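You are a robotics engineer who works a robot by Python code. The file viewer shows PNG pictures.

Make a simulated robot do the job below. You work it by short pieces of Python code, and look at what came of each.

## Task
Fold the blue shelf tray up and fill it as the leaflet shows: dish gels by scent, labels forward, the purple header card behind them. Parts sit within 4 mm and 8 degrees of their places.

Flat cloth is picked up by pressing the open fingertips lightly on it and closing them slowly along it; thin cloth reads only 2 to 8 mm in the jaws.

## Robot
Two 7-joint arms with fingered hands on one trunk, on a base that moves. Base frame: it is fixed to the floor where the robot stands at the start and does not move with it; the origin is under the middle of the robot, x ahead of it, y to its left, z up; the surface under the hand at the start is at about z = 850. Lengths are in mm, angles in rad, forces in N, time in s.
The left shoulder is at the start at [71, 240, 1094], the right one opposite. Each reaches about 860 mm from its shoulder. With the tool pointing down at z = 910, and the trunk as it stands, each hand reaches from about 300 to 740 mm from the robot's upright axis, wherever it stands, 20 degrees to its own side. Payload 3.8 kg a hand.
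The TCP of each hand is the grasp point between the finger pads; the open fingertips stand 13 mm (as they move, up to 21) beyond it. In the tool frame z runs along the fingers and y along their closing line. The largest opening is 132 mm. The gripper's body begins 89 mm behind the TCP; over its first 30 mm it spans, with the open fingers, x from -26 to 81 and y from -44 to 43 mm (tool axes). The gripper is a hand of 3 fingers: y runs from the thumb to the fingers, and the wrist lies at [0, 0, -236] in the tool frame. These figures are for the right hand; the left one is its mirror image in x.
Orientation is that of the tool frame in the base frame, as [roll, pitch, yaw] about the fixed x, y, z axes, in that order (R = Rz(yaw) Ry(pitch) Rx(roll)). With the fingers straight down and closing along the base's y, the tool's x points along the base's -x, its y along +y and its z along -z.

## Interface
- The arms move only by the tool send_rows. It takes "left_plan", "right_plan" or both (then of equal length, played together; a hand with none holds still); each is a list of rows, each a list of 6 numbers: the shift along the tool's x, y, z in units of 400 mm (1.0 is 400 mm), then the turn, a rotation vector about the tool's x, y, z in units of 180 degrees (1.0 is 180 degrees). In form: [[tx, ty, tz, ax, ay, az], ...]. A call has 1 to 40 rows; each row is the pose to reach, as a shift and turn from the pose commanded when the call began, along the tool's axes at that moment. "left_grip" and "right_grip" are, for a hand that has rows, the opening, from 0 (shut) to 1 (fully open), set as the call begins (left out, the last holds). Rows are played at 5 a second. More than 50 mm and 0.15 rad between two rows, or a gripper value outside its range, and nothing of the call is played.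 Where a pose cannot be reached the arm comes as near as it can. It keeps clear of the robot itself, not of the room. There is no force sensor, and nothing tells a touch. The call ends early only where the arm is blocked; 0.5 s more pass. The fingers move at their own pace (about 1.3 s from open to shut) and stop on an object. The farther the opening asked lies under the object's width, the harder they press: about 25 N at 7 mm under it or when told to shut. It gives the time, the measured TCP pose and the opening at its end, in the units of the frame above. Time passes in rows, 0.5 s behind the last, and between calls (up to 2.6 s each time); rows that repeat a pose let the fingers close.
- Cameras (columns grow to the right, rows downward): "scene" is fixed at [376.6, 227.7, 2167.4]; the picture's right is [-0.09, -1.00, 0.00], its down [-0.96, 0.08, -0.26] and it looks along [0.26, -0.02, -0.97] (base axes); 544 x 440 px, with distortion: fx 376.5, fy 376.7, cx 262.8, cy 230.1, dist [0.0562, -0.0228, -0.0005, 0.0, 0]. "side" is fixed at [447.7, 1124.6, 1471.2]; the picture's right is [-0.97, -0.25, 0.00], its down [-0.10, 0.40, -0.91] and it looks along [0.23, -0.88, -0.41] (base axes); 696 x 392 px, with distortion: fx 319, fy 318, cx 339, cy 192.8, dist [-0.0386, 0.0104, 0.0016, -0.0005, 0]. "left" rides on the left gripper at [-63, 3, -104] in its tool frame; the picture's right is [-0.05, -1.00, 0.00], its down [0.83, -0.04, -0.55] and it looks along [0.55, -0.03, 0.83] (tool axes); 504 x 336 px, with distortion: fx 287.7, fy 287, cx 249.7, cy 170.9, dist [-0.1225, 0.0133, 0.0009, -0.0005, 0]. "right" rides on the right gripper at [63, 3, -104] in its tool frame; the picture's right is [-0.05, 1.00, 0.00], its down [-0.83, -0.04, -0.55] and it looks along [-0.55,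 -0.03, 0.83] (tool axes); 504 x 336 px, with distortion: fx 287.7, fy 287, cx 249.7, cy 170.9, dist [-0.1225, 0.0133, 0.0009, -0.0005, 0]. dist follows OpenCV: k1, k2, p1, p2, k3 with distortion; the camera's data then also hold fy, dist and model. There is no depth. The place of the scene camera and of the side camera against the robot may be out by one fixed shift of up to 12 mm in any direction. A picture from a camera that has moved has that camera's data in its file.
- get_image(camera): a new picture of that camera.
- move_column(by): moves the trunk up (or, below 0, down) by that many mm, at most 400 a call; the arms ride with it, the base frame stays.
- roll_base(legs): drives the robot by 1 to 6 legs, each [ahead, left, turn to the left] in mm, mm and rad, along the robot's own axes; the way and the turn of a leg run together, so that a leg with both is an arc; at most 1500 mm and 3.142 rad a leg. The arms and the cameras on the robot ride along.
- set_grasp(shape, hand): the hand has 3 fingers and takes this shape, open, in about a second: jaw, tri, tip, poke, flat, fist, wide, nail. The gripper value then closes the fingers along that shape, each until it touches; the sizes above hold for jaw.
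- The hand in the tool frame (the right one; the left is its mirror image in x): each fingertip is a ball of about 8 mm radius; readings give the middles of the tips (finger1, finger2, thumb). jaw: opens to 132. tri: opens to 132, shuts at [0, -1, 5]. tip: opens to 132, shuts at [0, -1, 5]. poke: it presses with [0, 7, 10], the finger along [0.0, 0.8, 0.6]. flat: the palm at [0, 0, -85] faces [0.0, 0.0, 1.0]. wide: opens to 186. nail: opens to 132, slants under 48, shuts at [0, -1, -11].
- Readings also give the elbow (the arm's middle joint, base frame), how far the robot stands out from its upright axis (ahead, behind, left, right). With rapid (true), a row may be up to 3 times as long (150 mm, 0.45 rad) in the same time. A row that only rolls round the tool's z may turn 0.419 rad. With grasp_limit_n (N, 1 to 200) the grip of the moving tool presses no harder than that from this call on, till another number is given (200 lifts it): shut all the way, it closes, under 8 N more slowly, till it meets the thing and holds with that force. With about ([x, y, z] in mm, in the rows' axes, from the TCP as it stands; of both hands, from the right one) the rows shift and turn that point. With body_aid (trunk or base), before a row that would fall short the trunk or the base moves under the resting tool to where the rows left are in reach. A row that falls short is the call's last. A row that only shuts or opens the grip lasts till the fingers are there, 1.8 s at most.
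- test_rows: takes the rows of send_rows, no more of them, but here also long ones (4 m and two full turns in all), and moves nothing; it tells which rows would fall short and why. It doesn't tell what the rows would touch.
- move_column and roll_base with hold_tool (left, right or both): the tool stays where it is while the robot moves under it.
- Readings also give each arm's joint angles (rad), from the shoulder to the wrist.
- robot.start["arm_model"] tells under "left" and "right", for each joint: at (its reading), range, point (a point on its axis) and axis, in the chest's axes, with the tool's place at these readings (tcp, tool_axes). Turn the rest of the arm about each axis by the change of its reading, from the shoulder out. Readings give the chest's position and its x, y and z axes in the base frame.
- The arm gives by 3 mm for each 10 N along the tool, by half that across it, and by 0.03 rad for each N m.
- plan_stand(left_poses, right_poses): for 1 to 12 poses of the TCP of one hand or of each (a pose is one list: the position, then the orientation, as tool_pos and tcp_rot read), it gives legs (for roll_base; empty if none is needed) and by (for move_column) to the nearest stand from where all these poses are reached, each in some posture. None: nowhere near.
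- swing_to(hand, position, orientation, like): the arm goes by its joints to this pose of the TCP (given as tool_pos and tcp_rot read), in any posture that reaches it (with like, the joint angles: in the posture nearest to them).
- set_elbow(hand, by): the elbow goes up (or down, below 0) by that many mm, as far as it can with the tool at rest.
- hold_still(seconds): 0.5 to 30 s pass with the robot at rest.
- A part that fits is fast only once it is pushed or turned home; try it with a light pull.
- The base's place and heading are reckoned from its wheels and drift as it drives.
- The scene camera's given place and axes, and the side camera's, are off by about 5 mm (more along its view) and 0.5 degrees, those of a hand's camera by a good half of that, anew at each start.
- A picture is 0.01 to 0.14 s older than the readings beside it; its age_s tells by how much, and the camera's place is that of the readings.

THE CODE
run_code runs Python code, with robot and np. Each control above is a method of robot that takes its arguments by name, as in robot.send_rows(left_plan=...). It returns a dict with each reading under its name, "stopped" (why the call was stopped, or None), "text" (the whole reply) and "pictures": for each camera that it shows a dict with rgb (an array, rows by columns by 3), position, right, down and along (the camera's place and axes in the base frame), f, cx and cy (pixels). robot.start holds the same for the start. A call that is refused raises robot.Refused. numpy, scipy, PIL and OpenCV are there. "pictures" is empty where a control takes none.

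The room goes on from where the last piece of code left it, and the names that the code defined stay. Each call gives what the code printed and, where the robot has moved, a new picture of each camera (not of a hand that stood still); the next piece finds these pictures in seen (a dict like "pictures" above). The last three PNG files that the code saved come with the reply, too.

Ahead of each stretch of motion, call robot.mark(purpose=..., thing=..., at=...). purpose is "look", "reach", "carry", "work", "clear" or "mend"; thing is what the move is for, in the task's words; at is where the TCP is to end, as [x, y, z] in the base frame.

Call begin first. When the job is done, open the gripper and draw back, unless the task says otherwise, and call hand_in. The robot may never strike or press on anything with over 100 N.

Request:
begin()

```text
The code runs in /workdir/runs/start0.
time_s: 0.0
left_tool_pos: [345.0, 452.1, 1163.1]
left_tcp_rot: [-3.141, -0.001, 3.14]
left_finger_gap: 131.7
left_shape: jaw
left_fingertips: [[-12.3, 74.4, 4.6], [12.4, 74.0, 5.0], [-0.2, -74.8, 4.4]]
left_joint angles: [0.981, 2.126, -0.042, 1.662, -0.972, 2.011, -1.223]
left_elbow: [91.2, 518.3, 1259.8]
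right_tool_pos: [369.6, 46.6, 1072.1]
right_tcp_rot: [3.14, -0.001, 3.139]
right_finger_gap: 132.1
right_shape: jaw
right_fingertips: [[11.4, 73.5, 4.7], [-12.1, 73.8, 4.9], [0.0, -74.9, 3.8]]
right_joint angles: [2.136, 0.52, -0.88, 1.73, 1.845, -1.974, 0.202]
right_elbow: [394.5, -223.0, 1183.6]
trunk travel left (down, up): [-400.0, 82.0]
robot x, y, heading: [2.8, 0.5, -0.0]
stands out: [458.0, 280.0, 592.0, 307.0]
chest position: [32.9, -0.5, 1100.9]
chest axes: [[0.9148, 0.0, -0.4039], [0.0, 1.0, 0.0], [0.4039, 0.0, 0.9148]]
at 0 s; pictures: scene, right, left, side
```

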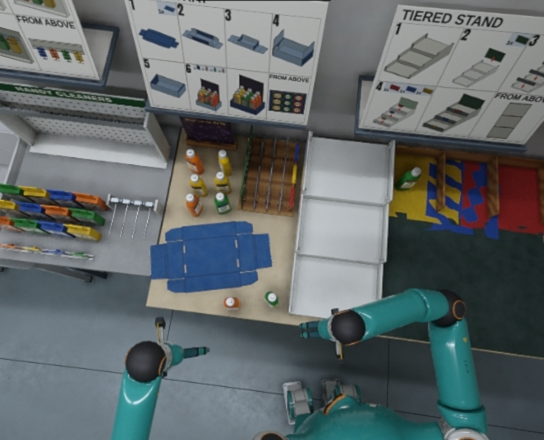

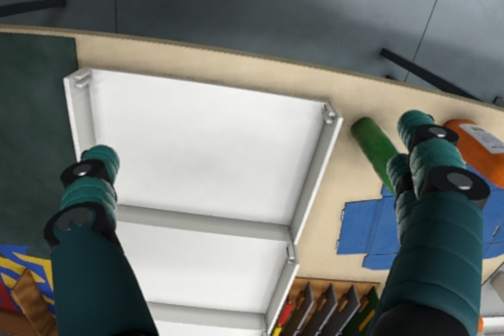

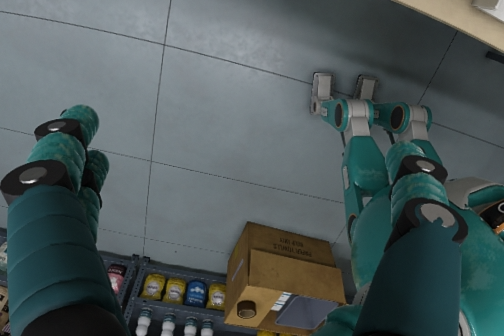

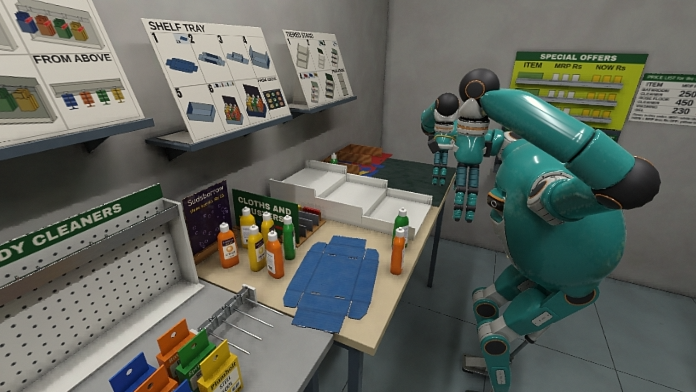

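```python
from PIL import Image
import cv2, json
print(robot.start.keys())
P=robot.start['pictures']
for k,v in P.items():
    print(k,{kk:(vv if kk!='rgb' else vv.shape) for kk,vv in v.items()})
def crop(img,x0,y0,x1,y1,s,name):
    im=Image.fromarray(img[y0:y1,x0:x1]).resize(((x1-x0)*s,(y1-y0)*s),Image.BICUBIC); im.save(name)
crop(P['scene']['rgb'],120,0,340,140,6,'a.png')
crop(P['scene']['rgb'],130,110,320,330,5,'b.png')
crop(P['side']['rgb'],130,10,310,160,7,'c.png')
print(robot.start['arm_model'])
```

```text
dict_keys(['stopped', 'text', 'time_s', 'left_tool_pos', 'left_tcp_rot', 'left_finger_gap', 'left_shape', 'left_fingertips', 'left_joint angles', 'left_elbow', 'right_tool_pos', 'right_tcp_rot', 'right_finger_gap', 'right_shape', 'right_fingertips', 'right_joint angles', 'right_elbow', 'trunk travel left (down, up)', 'robot x, y, heading', 'stands out', 'chest position', 'chest axes', 'pictures', 'arm_model'])
scene {'position': array([ 376.6,  227.7, 2167.4]), 'right': array([-0.0854, -0.9963,  0.    ]), 'down': array([-0.9621,  0.0825, -0.2597]), 'along': array([ 0.2588, -0.0222, -0.9657]), 'f': 376.5, 'cx': 262.8, 'cy': 230.1, 'fy': 376.7, 'dist': array([ 0.0562, -0.0228, -0.0005,  0.    ,  0.    ]), 'model': 'radial', 'age_s': 0.082, 'rgb': (440, 544, 3)}
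right {'position': array([ 306.9,   49. , 1176.3]), 'right': array([ 5.330e-02,  9.986e-01, -7.000e-04]), 'down': array([ 0.8307, -0.044 ,  0.555 ]), 'along': array([ 0.5541, -0.0301, -0.8319]), 'f': 287.7, 'cx': 249.7, 'cy': 170.9, 'fy': 287.0, 'dist': array([-0.1225,  0.0133,  0.0009, -0.0005,  0.    ]), 'model': 'radial', 'age_s': 0.042, 'rgb': (336, 504, 3)}
left {'position': array([ 406.5,  454.4, 1269.1]), 'right': array([ 0.051 , -0.9987, -0.    ]), 'down': array([-0.8309, -0.0424,  0.5548]), 'along': array([-0.5541, -0.0283, -0.832 ]), 'f': 287.7, 'cx': 249.7, 'cy': 170.9, 'fy': 287.0, 'dist': array([-0.1225,  0.0133,  0.0009, -0.0005,  0.    ]), 'model': 'radial', 'age_s': 0.018, 'rgb': (336, 504, 3)}
side {'position': array([ 447.7, 1124.6, 1471.2]), 'right': array([-0.9689, -0.2474,  0.    ]), 'down': array([-0.1021,  0.3998, -0.9109]), 'along': array([ 0.2254, -0.8826, -0.4126]), 'f': 319.0, 'cx': 339.0, 'cy': 192.8, 'fy': 318.0, 'dist': array([-0.0386,  0.0104,  0.0016, -0.0005,  0.    ]), 'model': 'radial', 'age_s': 0.106, 'rgb': (392, 696, 3)}
{'left': {'at': [0.98035, 2.12564, -0.04206, 1.66208, -0.97232, 2.00992, -1.22365], 'range': [[-1.15192, 2.96706], [-0.40143, 2.56563], [-2.56563, 2.56563], [0.03491, 2.51327], [-2.86234, 2.86234], [-2.00713, 2.00713], [-3.00197, 3.00197]], 'point': [[20.0, 173.9, 0.0], [36.9, 240.2, 8.6], [16.7, 325.6, 49.3], [-13.1, 518.2, 167.0], [40.1, 514.2, 251.2], [162.8, 451.9, 399.6], [185.0, 451.9, 349.2]], 'axis': [[0.0, -0.9553, -0.2955], [0.5567, -0.2455, 0.7936], [0.2094, -0.883, -0.4201], [0.7798, 0.41, -0.4731], [-0.6066, 0.308, -0.7329], [0.3115, 0.9403, 0.1374], [-0.4042, 0.0002, 0.9147]], 'slides': [False, False, False, False, False, False, False], 'tcp': [258.3, 451.8, 183.4], 'tool_axes': [[-0.9147, 0.0002, -0.4042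], [0.0003, 1.0, -0.0001], [0.4042, -0.0002, -0.9147]]}, 'right': {'at': [2.13576, 0.52081, -0.87895, 1.72945, 1.84429, -1.97379, 0.20298], 'range': [[-1.15192, 2.96706], [-0.40143, 2.56563], [-2.56563, 2.56563], [0.03491, 2.51327], [-2.86234, 2.86234], [-2.00713, 2.00713], [-3.00197, 3.00197]], 'point': [[20.0, -173.9, 0.0], [37.2, -233.7, 29.9], [116.9, -239.0, 84.5], [297.0, -224.6, 222.9], [289.0, -136.2, 268.3], [222.9, 46.2, 326.0], [245.1, 46.2, 275.7]], 'axis': [[0.0, -0.9553, 0.2955], [0.5354, -0.2496, -0.8069], [0.8241, -0.0549, 0.5638], [-0.5303, -0.4245, 0.7339], [-0.3268, 0.9011, 0.2851], [0.8964, 0.2, 0.3955], [0.4036, 0.0006, -0.9149]], 'slides': [False, False, False, False, False, False, False], 'tcp': [318.3, 46.3, 109.7], 'tool_axes': [[-0.9149, 0.0016, -0.4036], [0.0013, 1.0, 0.0012], [0.4036, 0.0006, -0.9149]]}}
at 0 s; pictures: a.png, b.png, c.png
```

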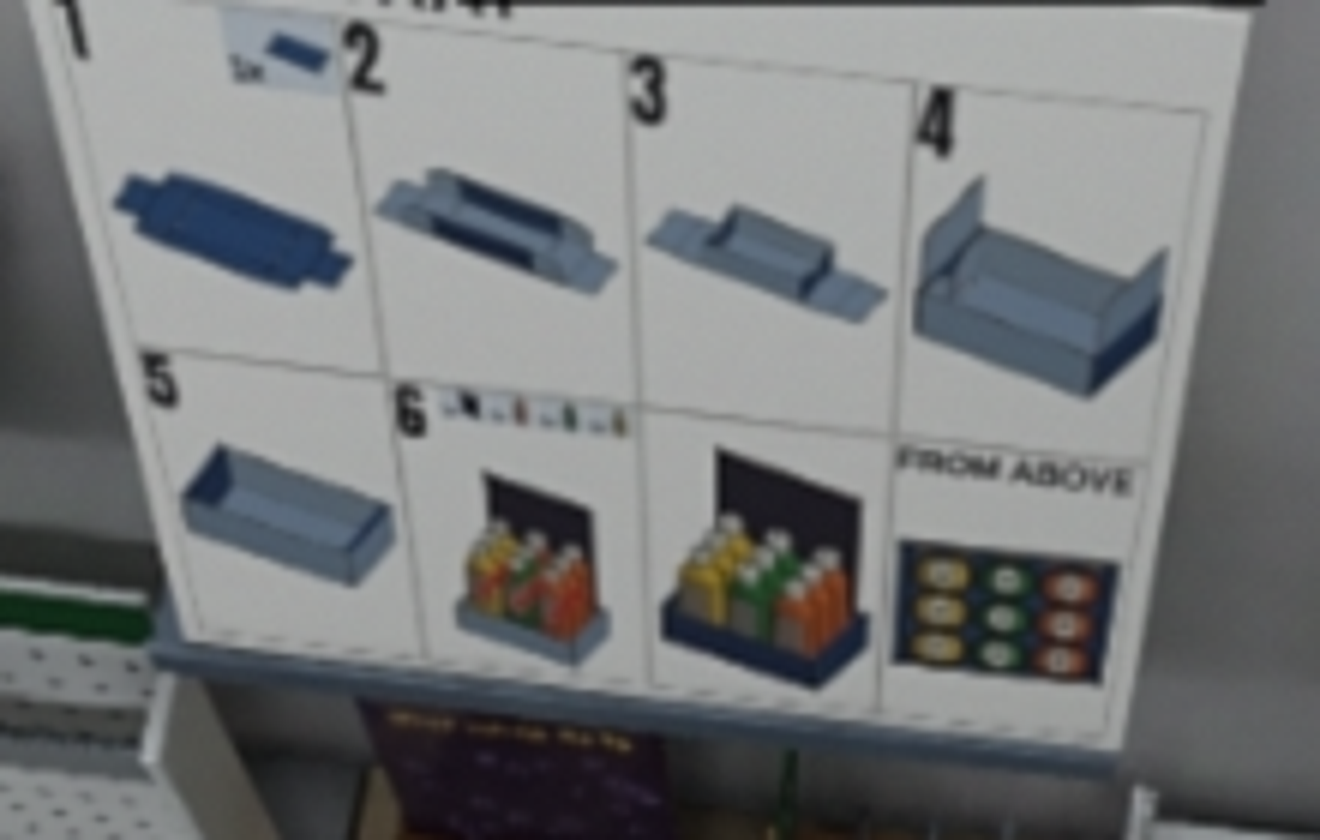

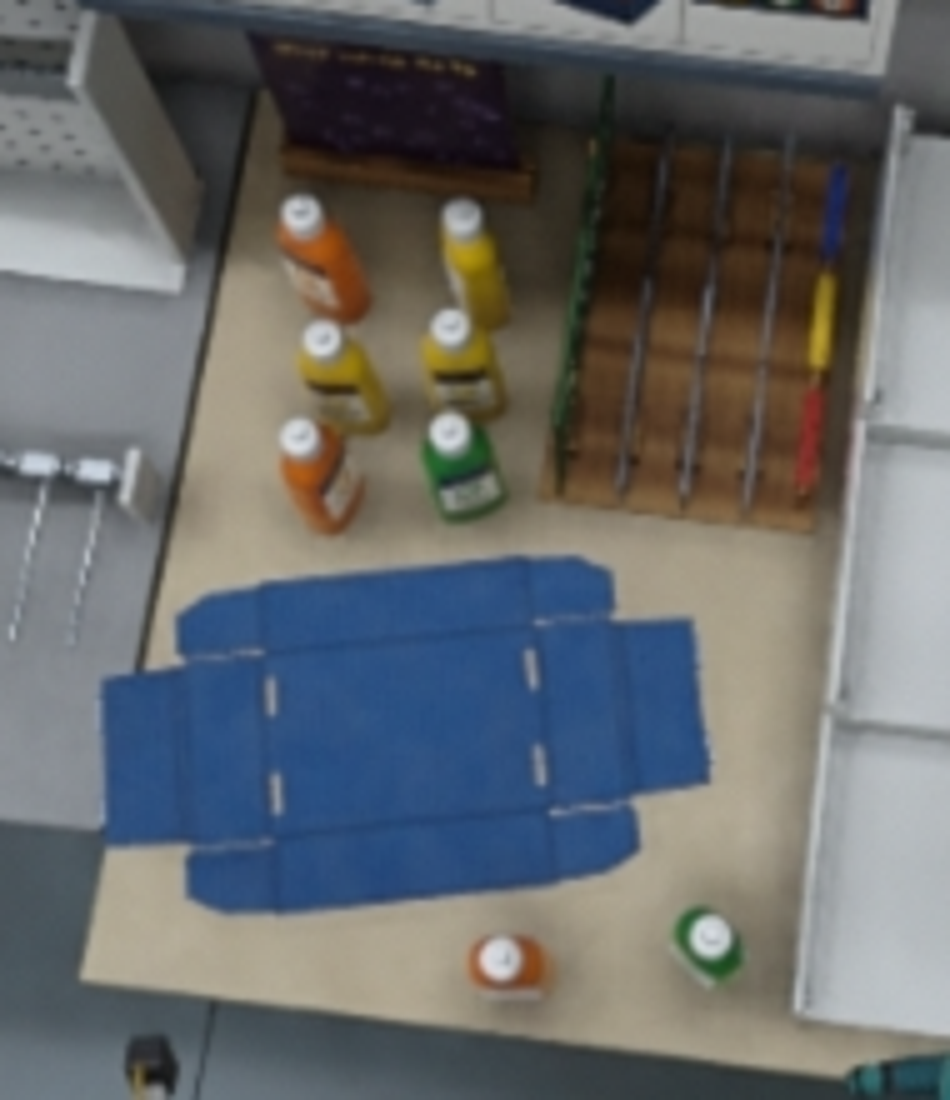

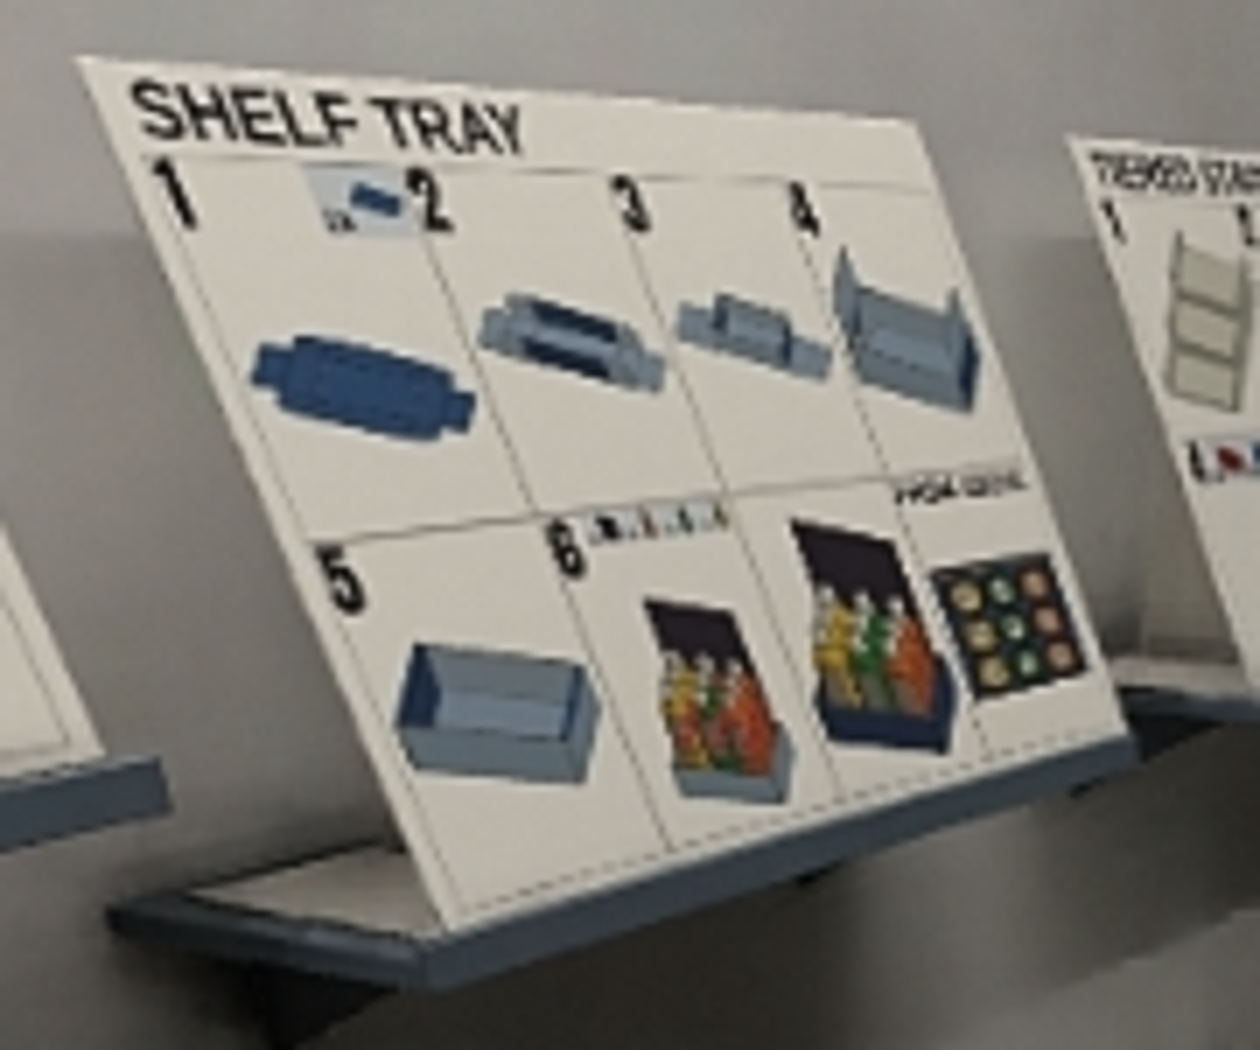

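```python
def grab(cam,n=8):
    ims=[];
    for i in range(n):
        r=robot.get_image(camera=cam); p=r['pictures'][cam]; ims.append(p['rgb'].astype(float))
    q=dict(p); q['rgb']=np.clip(np.mean(ims,0),0,255).astype(np.uint8); q['f32']=np.mean(ims,0)
    return q
S0=grab('scene',12); D0=grab('side',12)
def crop(img,x0,y0,x1,y1,s,name,gamma=1.0):
    a=img[y0:y1,x0:x1].astype(float)
    a=(255*(a/255)**gamma).astype(np.uint8)
    im=Image.fromarray(a).resize((int((x1-x0)*s),int((y1-y0)*s)),Image.LANCZOS); im.save(name)
crop(S0['rgb'],0,0,544,440,2.5,'a.png',0.8)
crop(D0['rgb'],170,140,450,370,5,'b.png',0.8)
crop(S0['rgb'],370,130,470,230,8,'c.png',0.8)
r=robot.get_image(camera='scene'); print(r['text'])
```

```text
taken
at 0 s; pictures: a.png, b.png, c.png
```

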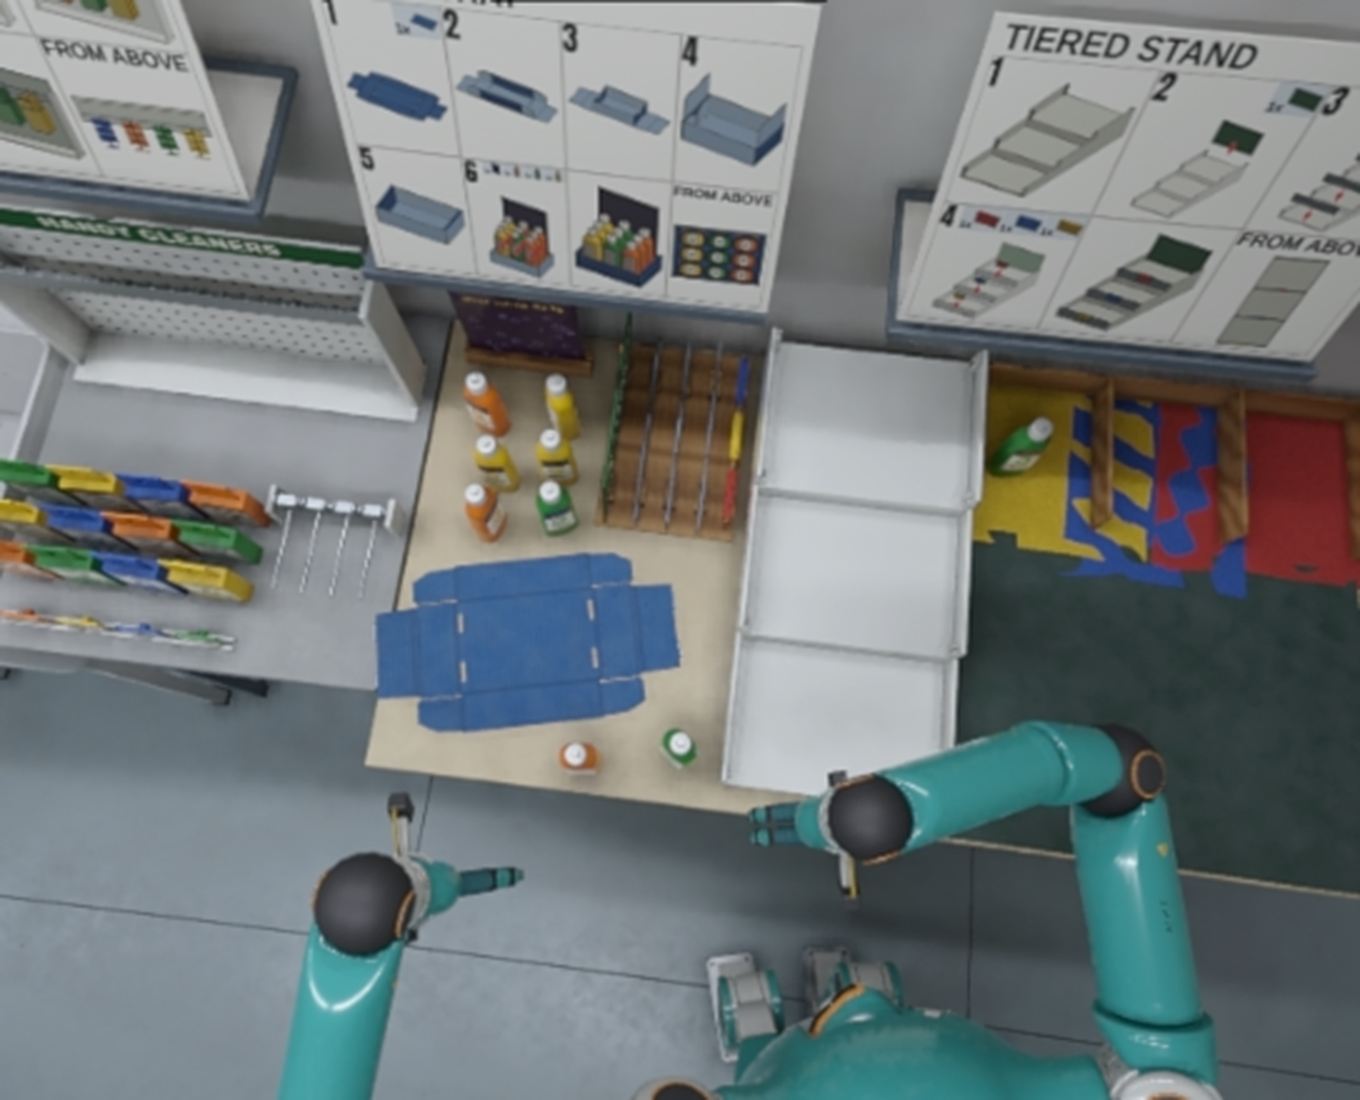

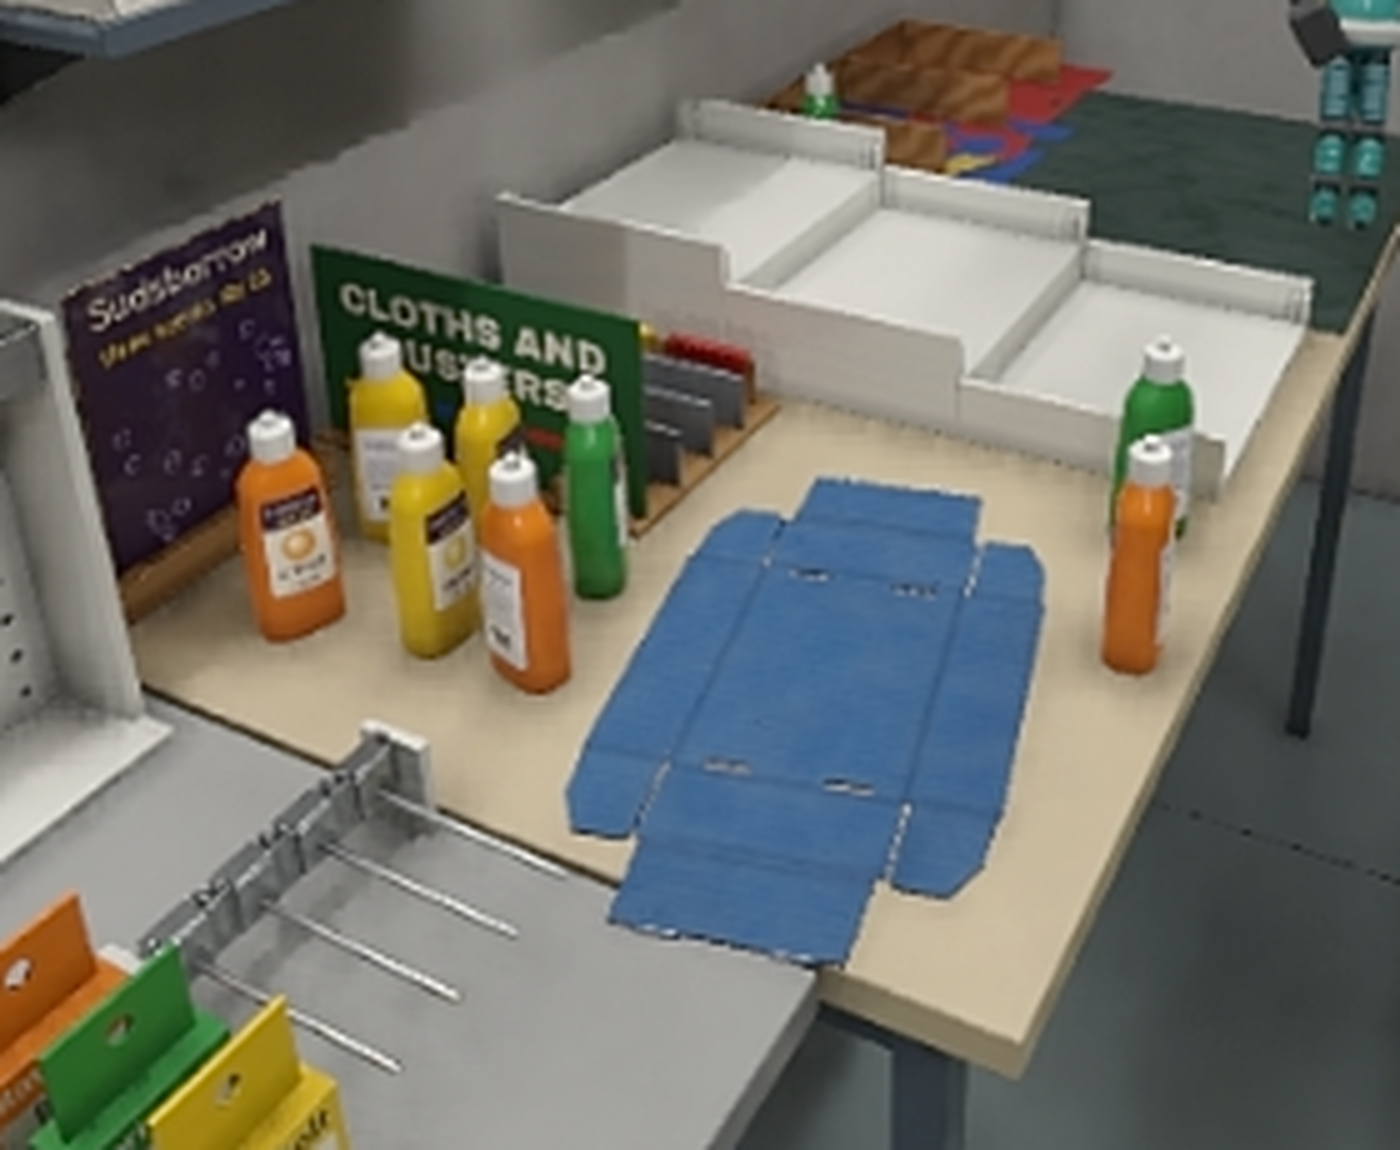

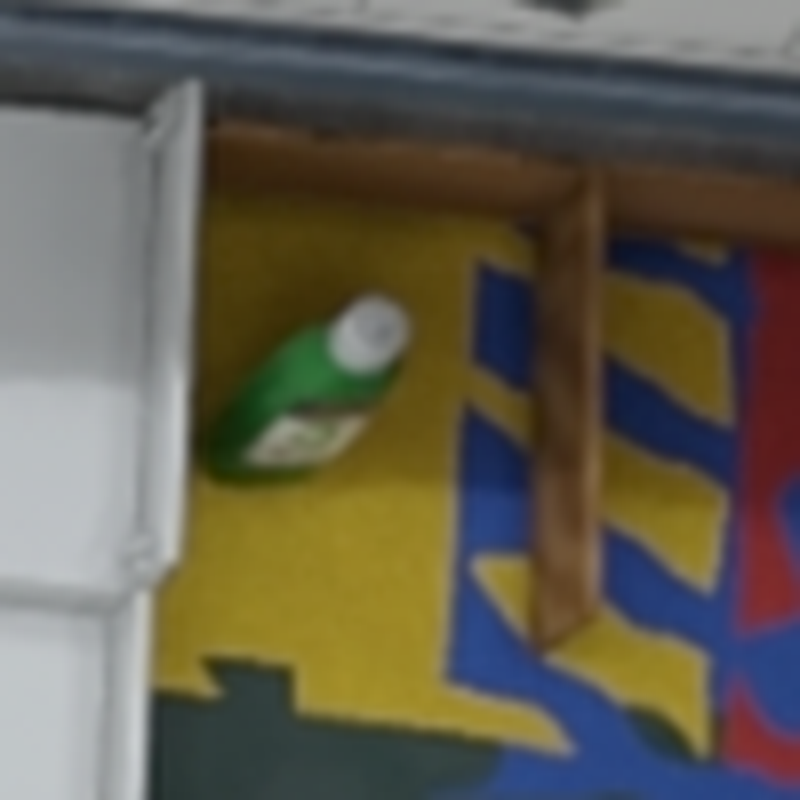

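```python
from scipy.spatial.transform import Rotation as Rot
from scipy.optimize import least_squares
np.set_printoptions(precision=1,suppress=True,linewidth=150)
def Kof(c): return np.array([[c['f'],0,c['cx']],[0,c.get('fy',c['f']),c['cy']],[0,0,1.]])
def Rof(c):
    R=np.array([c['right'],c['down'],c['along']],float)
    u,s,vt=np.linalg.svd(R); return u@vt
def ray(c,uv):
    p=cv2.undistortPointsIter(np.array([[uv]],float),Kof(c),np.array(c['dist'],float),None,None,(3,50,1e-9))[0,0]
    d=Rof(c).T@np.array([p[0],p[1],1.]); return np.array(c['position'],float),d/np.linalg.norm(d)
def onz(c,uv,z):
    o,d=ray(c,uv); return o+d*(z-o[2])/d[2]
def proj(c,X):
    X=np.atleast_2d(np.array(X,float)); Y=(X-c['position'])@Rof(c).T
    p,_=cv2.projectPoints(Y,np.zeros(3),np.zeros(3),Kof(c),np.array(c['dist'],float)); return p[:,0,:].squeeze()
def tri(*obs):
    A=np.zeros((3,3));b=np.zeros(3);rs=[]
    for c,uv in obs:
        o,d=ray(c,uv); M=np.eye(3)-np.outer(d,d); A+=M;b+=M@o; rs.append((o,M))
    X=np.linalg.solve(A,b); return X,[round(float(np.linalg.norm(M@(X-o))),1) for o,M in rs]
from PIL import ImageDraw
def gcrop(c,x0,y0,x1,y1,s,name,gamma=1.0,step=10,pts=None,lines=None):
    img=c['rgb'] if isinstance(c,dict) else c
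    a=img[y0:y1,x0:x1].astype(float); a=(255*(a/255)**gamma).astype(np.uint8)
    im=Image.fromarray(a).resize((int((x1-x0)*s),int((y1-y0)*s)),Image.BICUBIC); d=ImageDraw.Draw(im)
    T=lambda p:((p[0]-x0+.5)*s,(p[1]-y0+.5)*s)
    if step:
        for x in range((x0//step+1)*step,x1,step):
            u=T((x,0))[0]; d.line([(u,0),(u,8)],fill='red'); d.text((u+2,8),str(x),fill='red')
        for y in range((y0//step+1)*step,y1,step):
            v=T((0,y))[1]; d.line([(0,v),(8,v)],fill='red'); d.text((10,v-5),str(y),fill='red')
    if pts is not None:
        for p in np.atleast_2d(pts):
            u,v=T(p); d.ellipse([u-3,v-3,u+3,v+3],outline='red')
    if lines is not None:
        for L in lines:
            d.line([T(p) for p in L],fill=(255,0,255),width=1)
    im.save(name)
# bottle caps from the earlier enlarged views
sc=lambda x,y:((x+.5)/5-.5+130,(y+.5)/5-.5+110)
sd=lambda x,y:((x+.5)/5-.5+170,(y+.5)/5-.5+140)
caps={'O_back':((302,212),(272,420)),'Y_back':((463,216),(380,344)),'Y_l':((321,337),(421,432)),'Y_r':((450,326),(485,368)),'O_mid':((299,435),(515,463)),'G_mid':((450,430),(588,385)),'O_front':((501,958),(1151,444)),'G_front':((711,935),(1165,348))}
for k,(a,b) in caps.items(): print(k,*tri((S0,sc(*a)),(D0,sd(*b))))
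for k,a,b in [('slotFL',(277,793),(848,787)),('slotBL',(271,696),(727,767)),('slotFR',(540,765),(914,591)),('slotBR',(532,668),(810,574)),('tabcorner',(82,980),(1025,1045)),('fl',(106,844),(845,963)),('bl',(102,680),(610,918)),('fr',(711,782),(980,497)),('br',(693,619),(817,479))]:
    print(k,*tri((S0,sc(*a)),(D0,sd(*b))))
gcrop(S0,145,212,280,300,10,'a.png')
gcrop(D0,275,228,390,340,10,'b.png')
```

```text
O_back [ 978.1  421.3 1004.6] [2.3, 2.3]
Y_back [ 967.6  313.9 1002.7] [2.0, 2.0]
Y_l [ 886.3  412.4 1004.9] [2.6, 2.6]
Y_r [ 887.8  327.1 1002.8] [2.8, 2.8]
O_mid [ 819.   429.6 1004.4] [2.5, 2.5]
G_mid [ 815.7  331.7 1002.4] [1.8, 1.8]
O_front [ 474.1  320.  1003.3] [0.1, 0.1]
G_front [ 476.   191.5 1000.7] [1.1, 1.1]
slotFL [612.3 479.9 860.5] [0.6, 0.6]
slotBL [681.  481.7 861.1] [1.3, 1.3]
slotFR [615.9 295.9 859.5] [1.0, 1.0]
slotBR [685.3 296.7 861.2] [1.4, 1.4]
tabcorner [495.9 615.8 856.4] [1.2, 1.2]
fl [585.2 597.1 863.4] [1.9, 1.9]
bl [702.2 599.1 863.2] [1.4, 1.4]
fr [593.7 177.3 860.4] [0.7, 0.7]
br [712.4 179.2 858.3] [1.1, 1.1]
at 0 s; pictures: a.png, b.png
```

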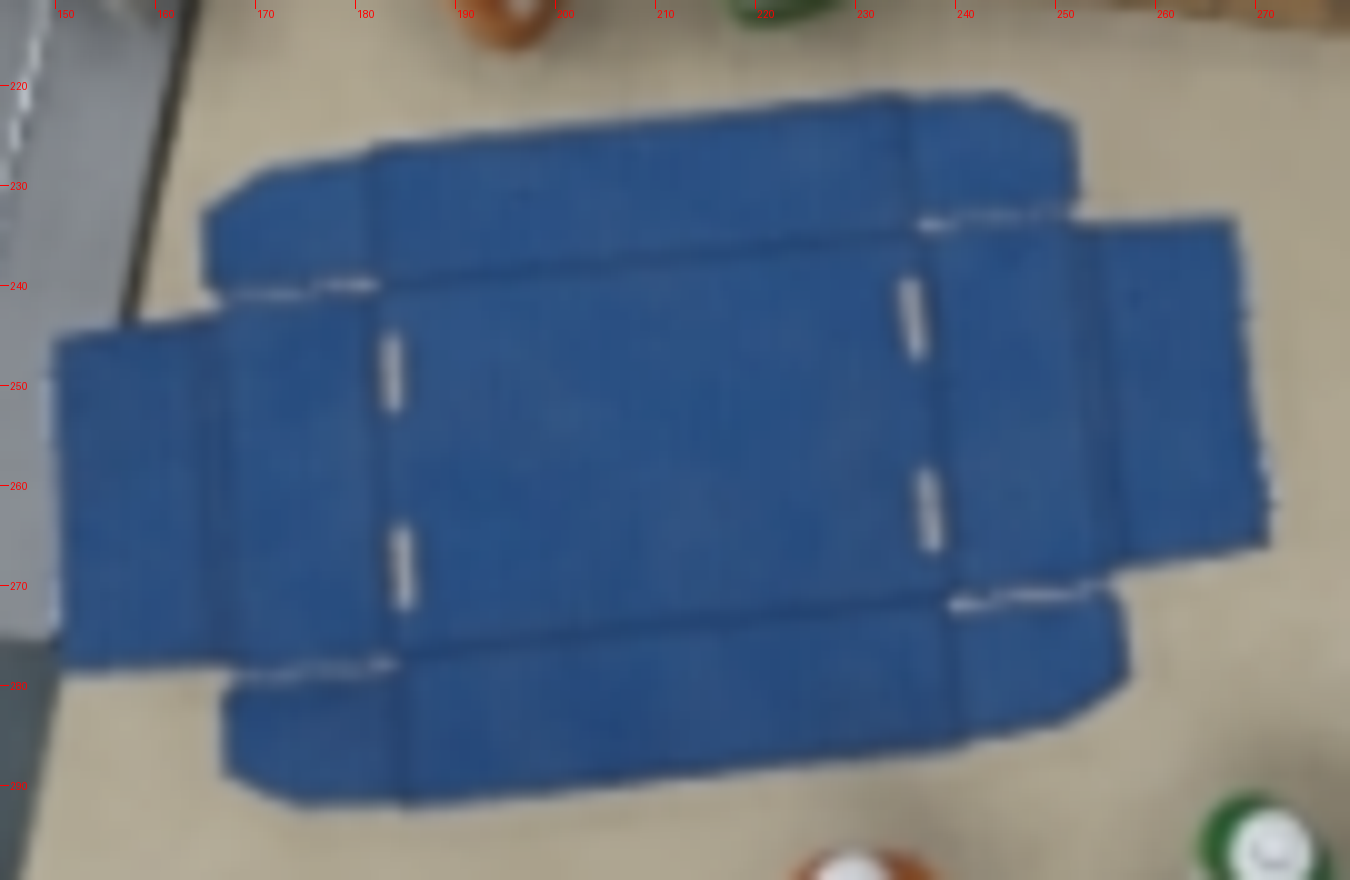

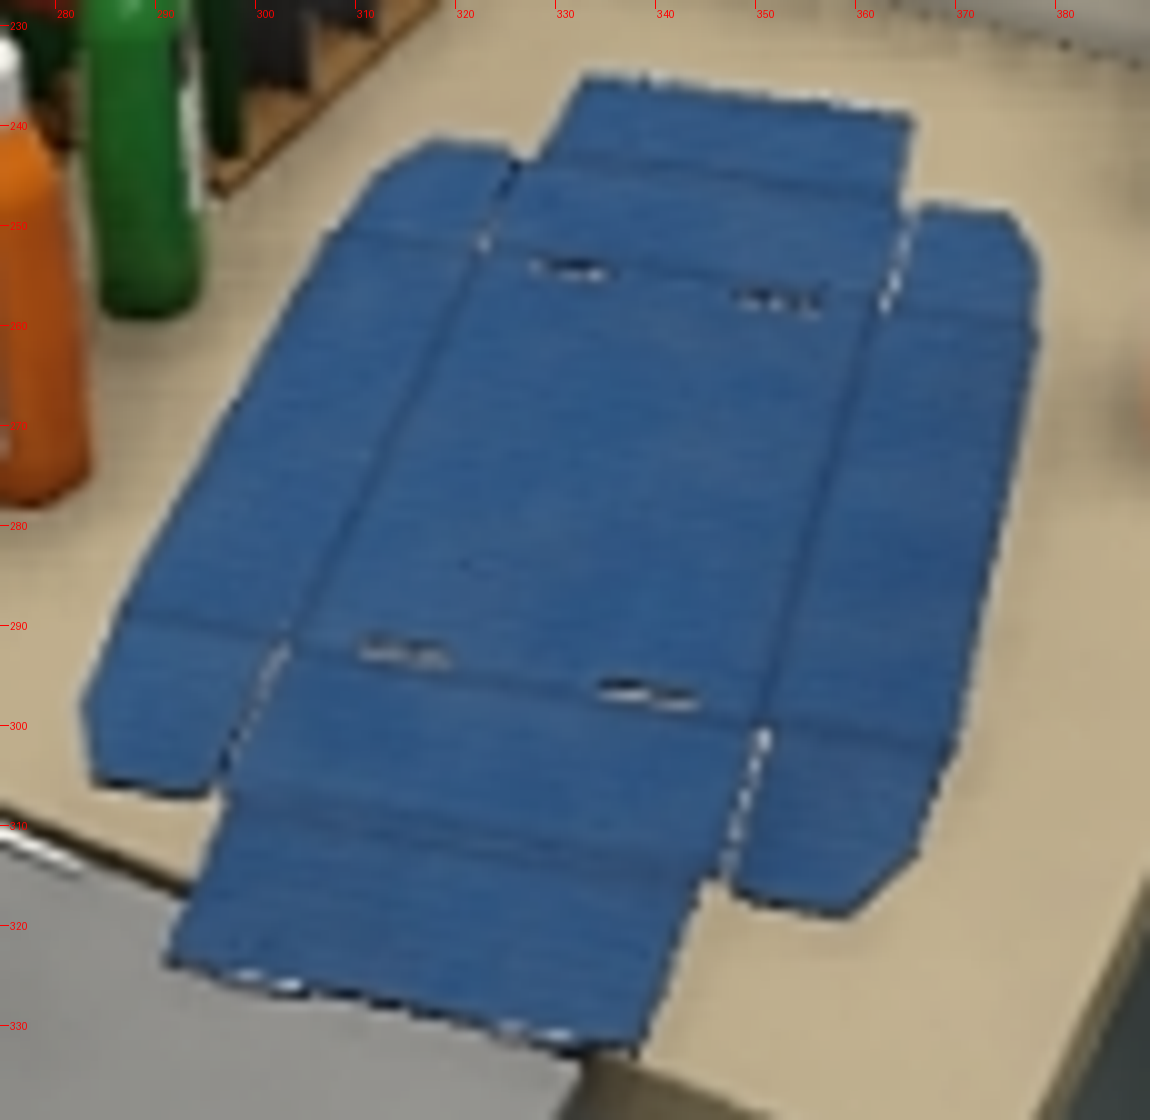

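```python
def ortho(c,xr,yr,z,s,name=None,gamma=0.8,grid=50,lines=None,enh=False):
    xs=np.arange(xr[1],xr[0],-1/s); ys=np.arange(yr[1],yr[0],-1/s)
    X,Y=np.meshgrid(xs,ys,indexing='ij'); Pw=np.stack([X,Y,np.full_like(X,z)],-1).reshape(-1,3)
    Yc=(Pw-c['position'])@Rof(c).T; a=Yc[:,0]/Yc[:,2]; b=Yc[:,1]/Yc[:,2]; r2=a*a+b*b
    k1,k2,p1,p2,k3=c['dist']; f=1+k1*r2+k2*r2*r2+k3*r2**3
    u=c['f']*(a*f+2*p1*a*b+p2*(r2+2*a*a))+c['cx']; v=c['fy']*(b*f+p1*(r2+2*b*b)+2*p2*a*b)+c['cy']
    u[(Yc[:,2]<1)|(r2>2.5)]=-10
    img=cv2.remap(c['rgb'],u.reshape(X.shape).astype('f4'),v.reshape(X.shape).astype('f4'),cv2.INTER_CUBIC)
    raw=img.copy()
    img=(255*(img/255.)**gamma).astype(np.uint8)
    if enh:
        g=img.astype(float); img=np.clip(g+3*(g-cv2.GaussianBlur(g,(0,0),6*s)),0,255).astype(np.uint8)
    if name:
        im=Image.fromarray(img); d=ImageDraw.Draw(im)
        for x in range(int(np.ceil(xr[0]/grid))*grid,int(xr[1]),grid):
            for y in range(int(np.ceil(yr[0]/grid))*grid,int(yr[1]),grid):
                uu=(yr[1]-y)*s; vv=(xr[1]-x)*s; d.line([(uu-3,vv),(uu+3,vv)],fill='red'); d.line([(uu,vv-3),(uu,vv+3)],fill='red')
            d.text((2,(xr[1]-x)*s-5),str(x),fill='red')
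        for y in range(int(np.ceil(yr[0]/grid))*grid,int(yr[1]),grid): d.text(((yr[1]-y)*s-8,2),str(y),fill='red')
        if lines is not None:
            for L in lines: d.line([((yr[1]-p[1])*s,(xr[1]-p[0])*s) for p in L],fill=(255,0,255))
        im.save(name)
    return raw
ortho(S0,(440,1180),(40,700),858,1.7,'a.png')
ortho(S0,(500,800),(150,630),860,2.8,'b.png',enh=True)
ortho(D0,(500,800),(150,630),860,2.8,'c.png',enh=True)
```

```text
at 0 s; pictures: a.png, b.png, c.png
```

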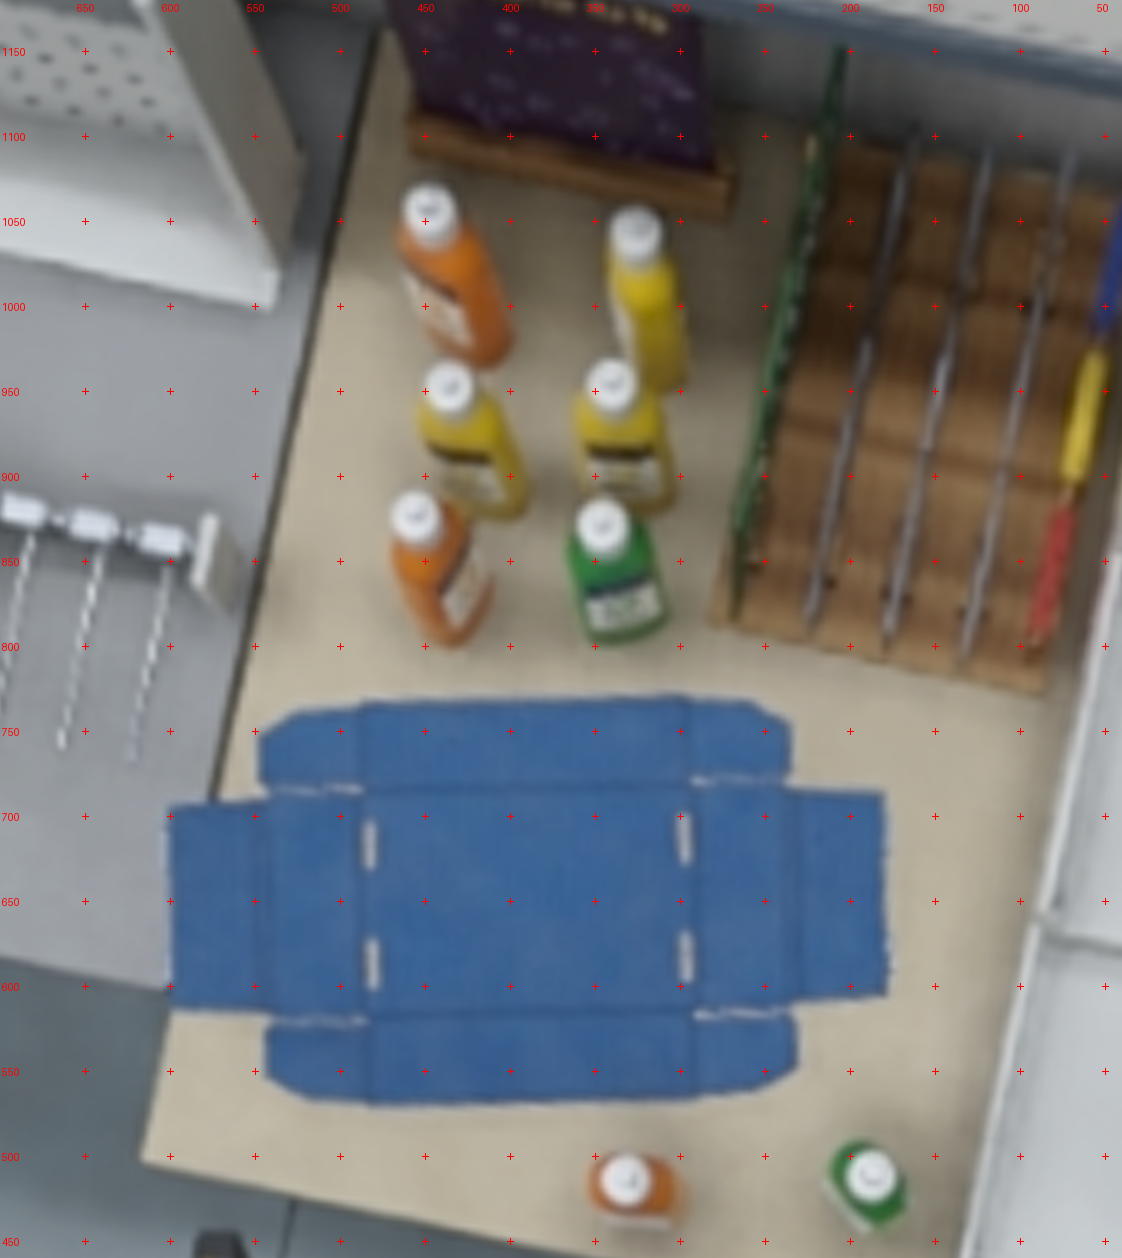

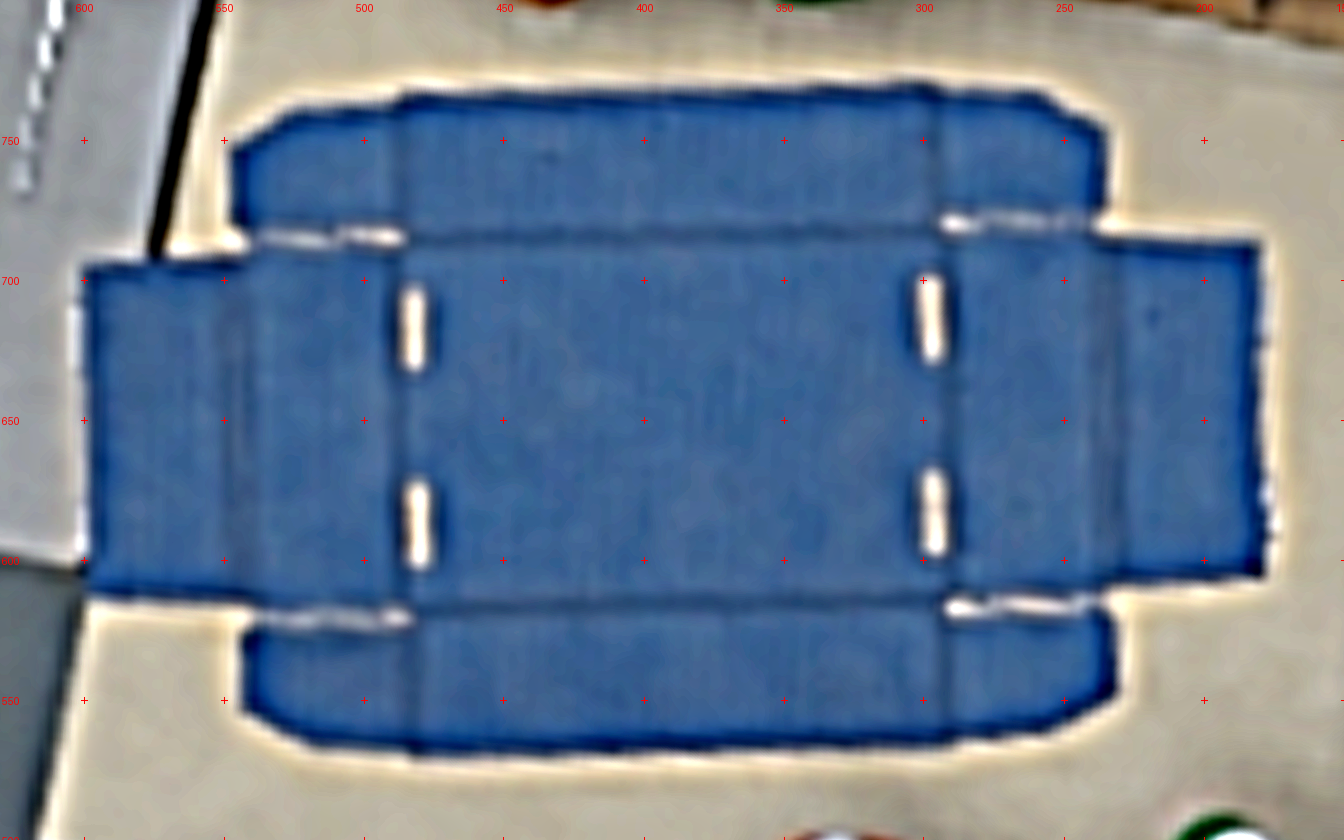

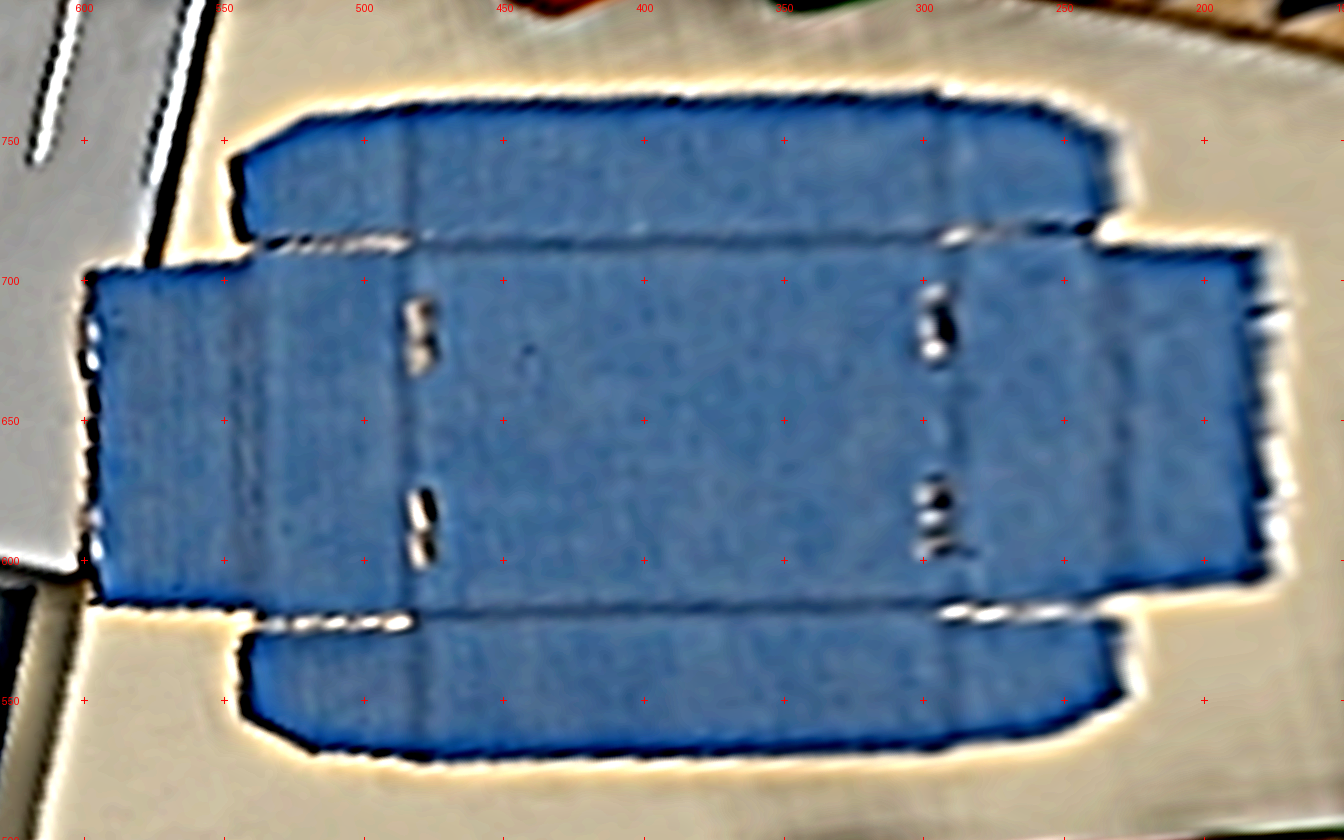

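```python
R0=grab('right',8); L0=grab('left',8)
crop(R0['rgb'],0,0,504,336,2.7,'a.png',0.7)
crop(D0['rgb'],410,60,520,230,6,'b.png',0.7)
# leaflet corners / shelf
gcrop(S0,120,0,340,140,6,'c.png',0.8)
```

```text
at 0 s; pictures: a.png, b.png, c.png
```

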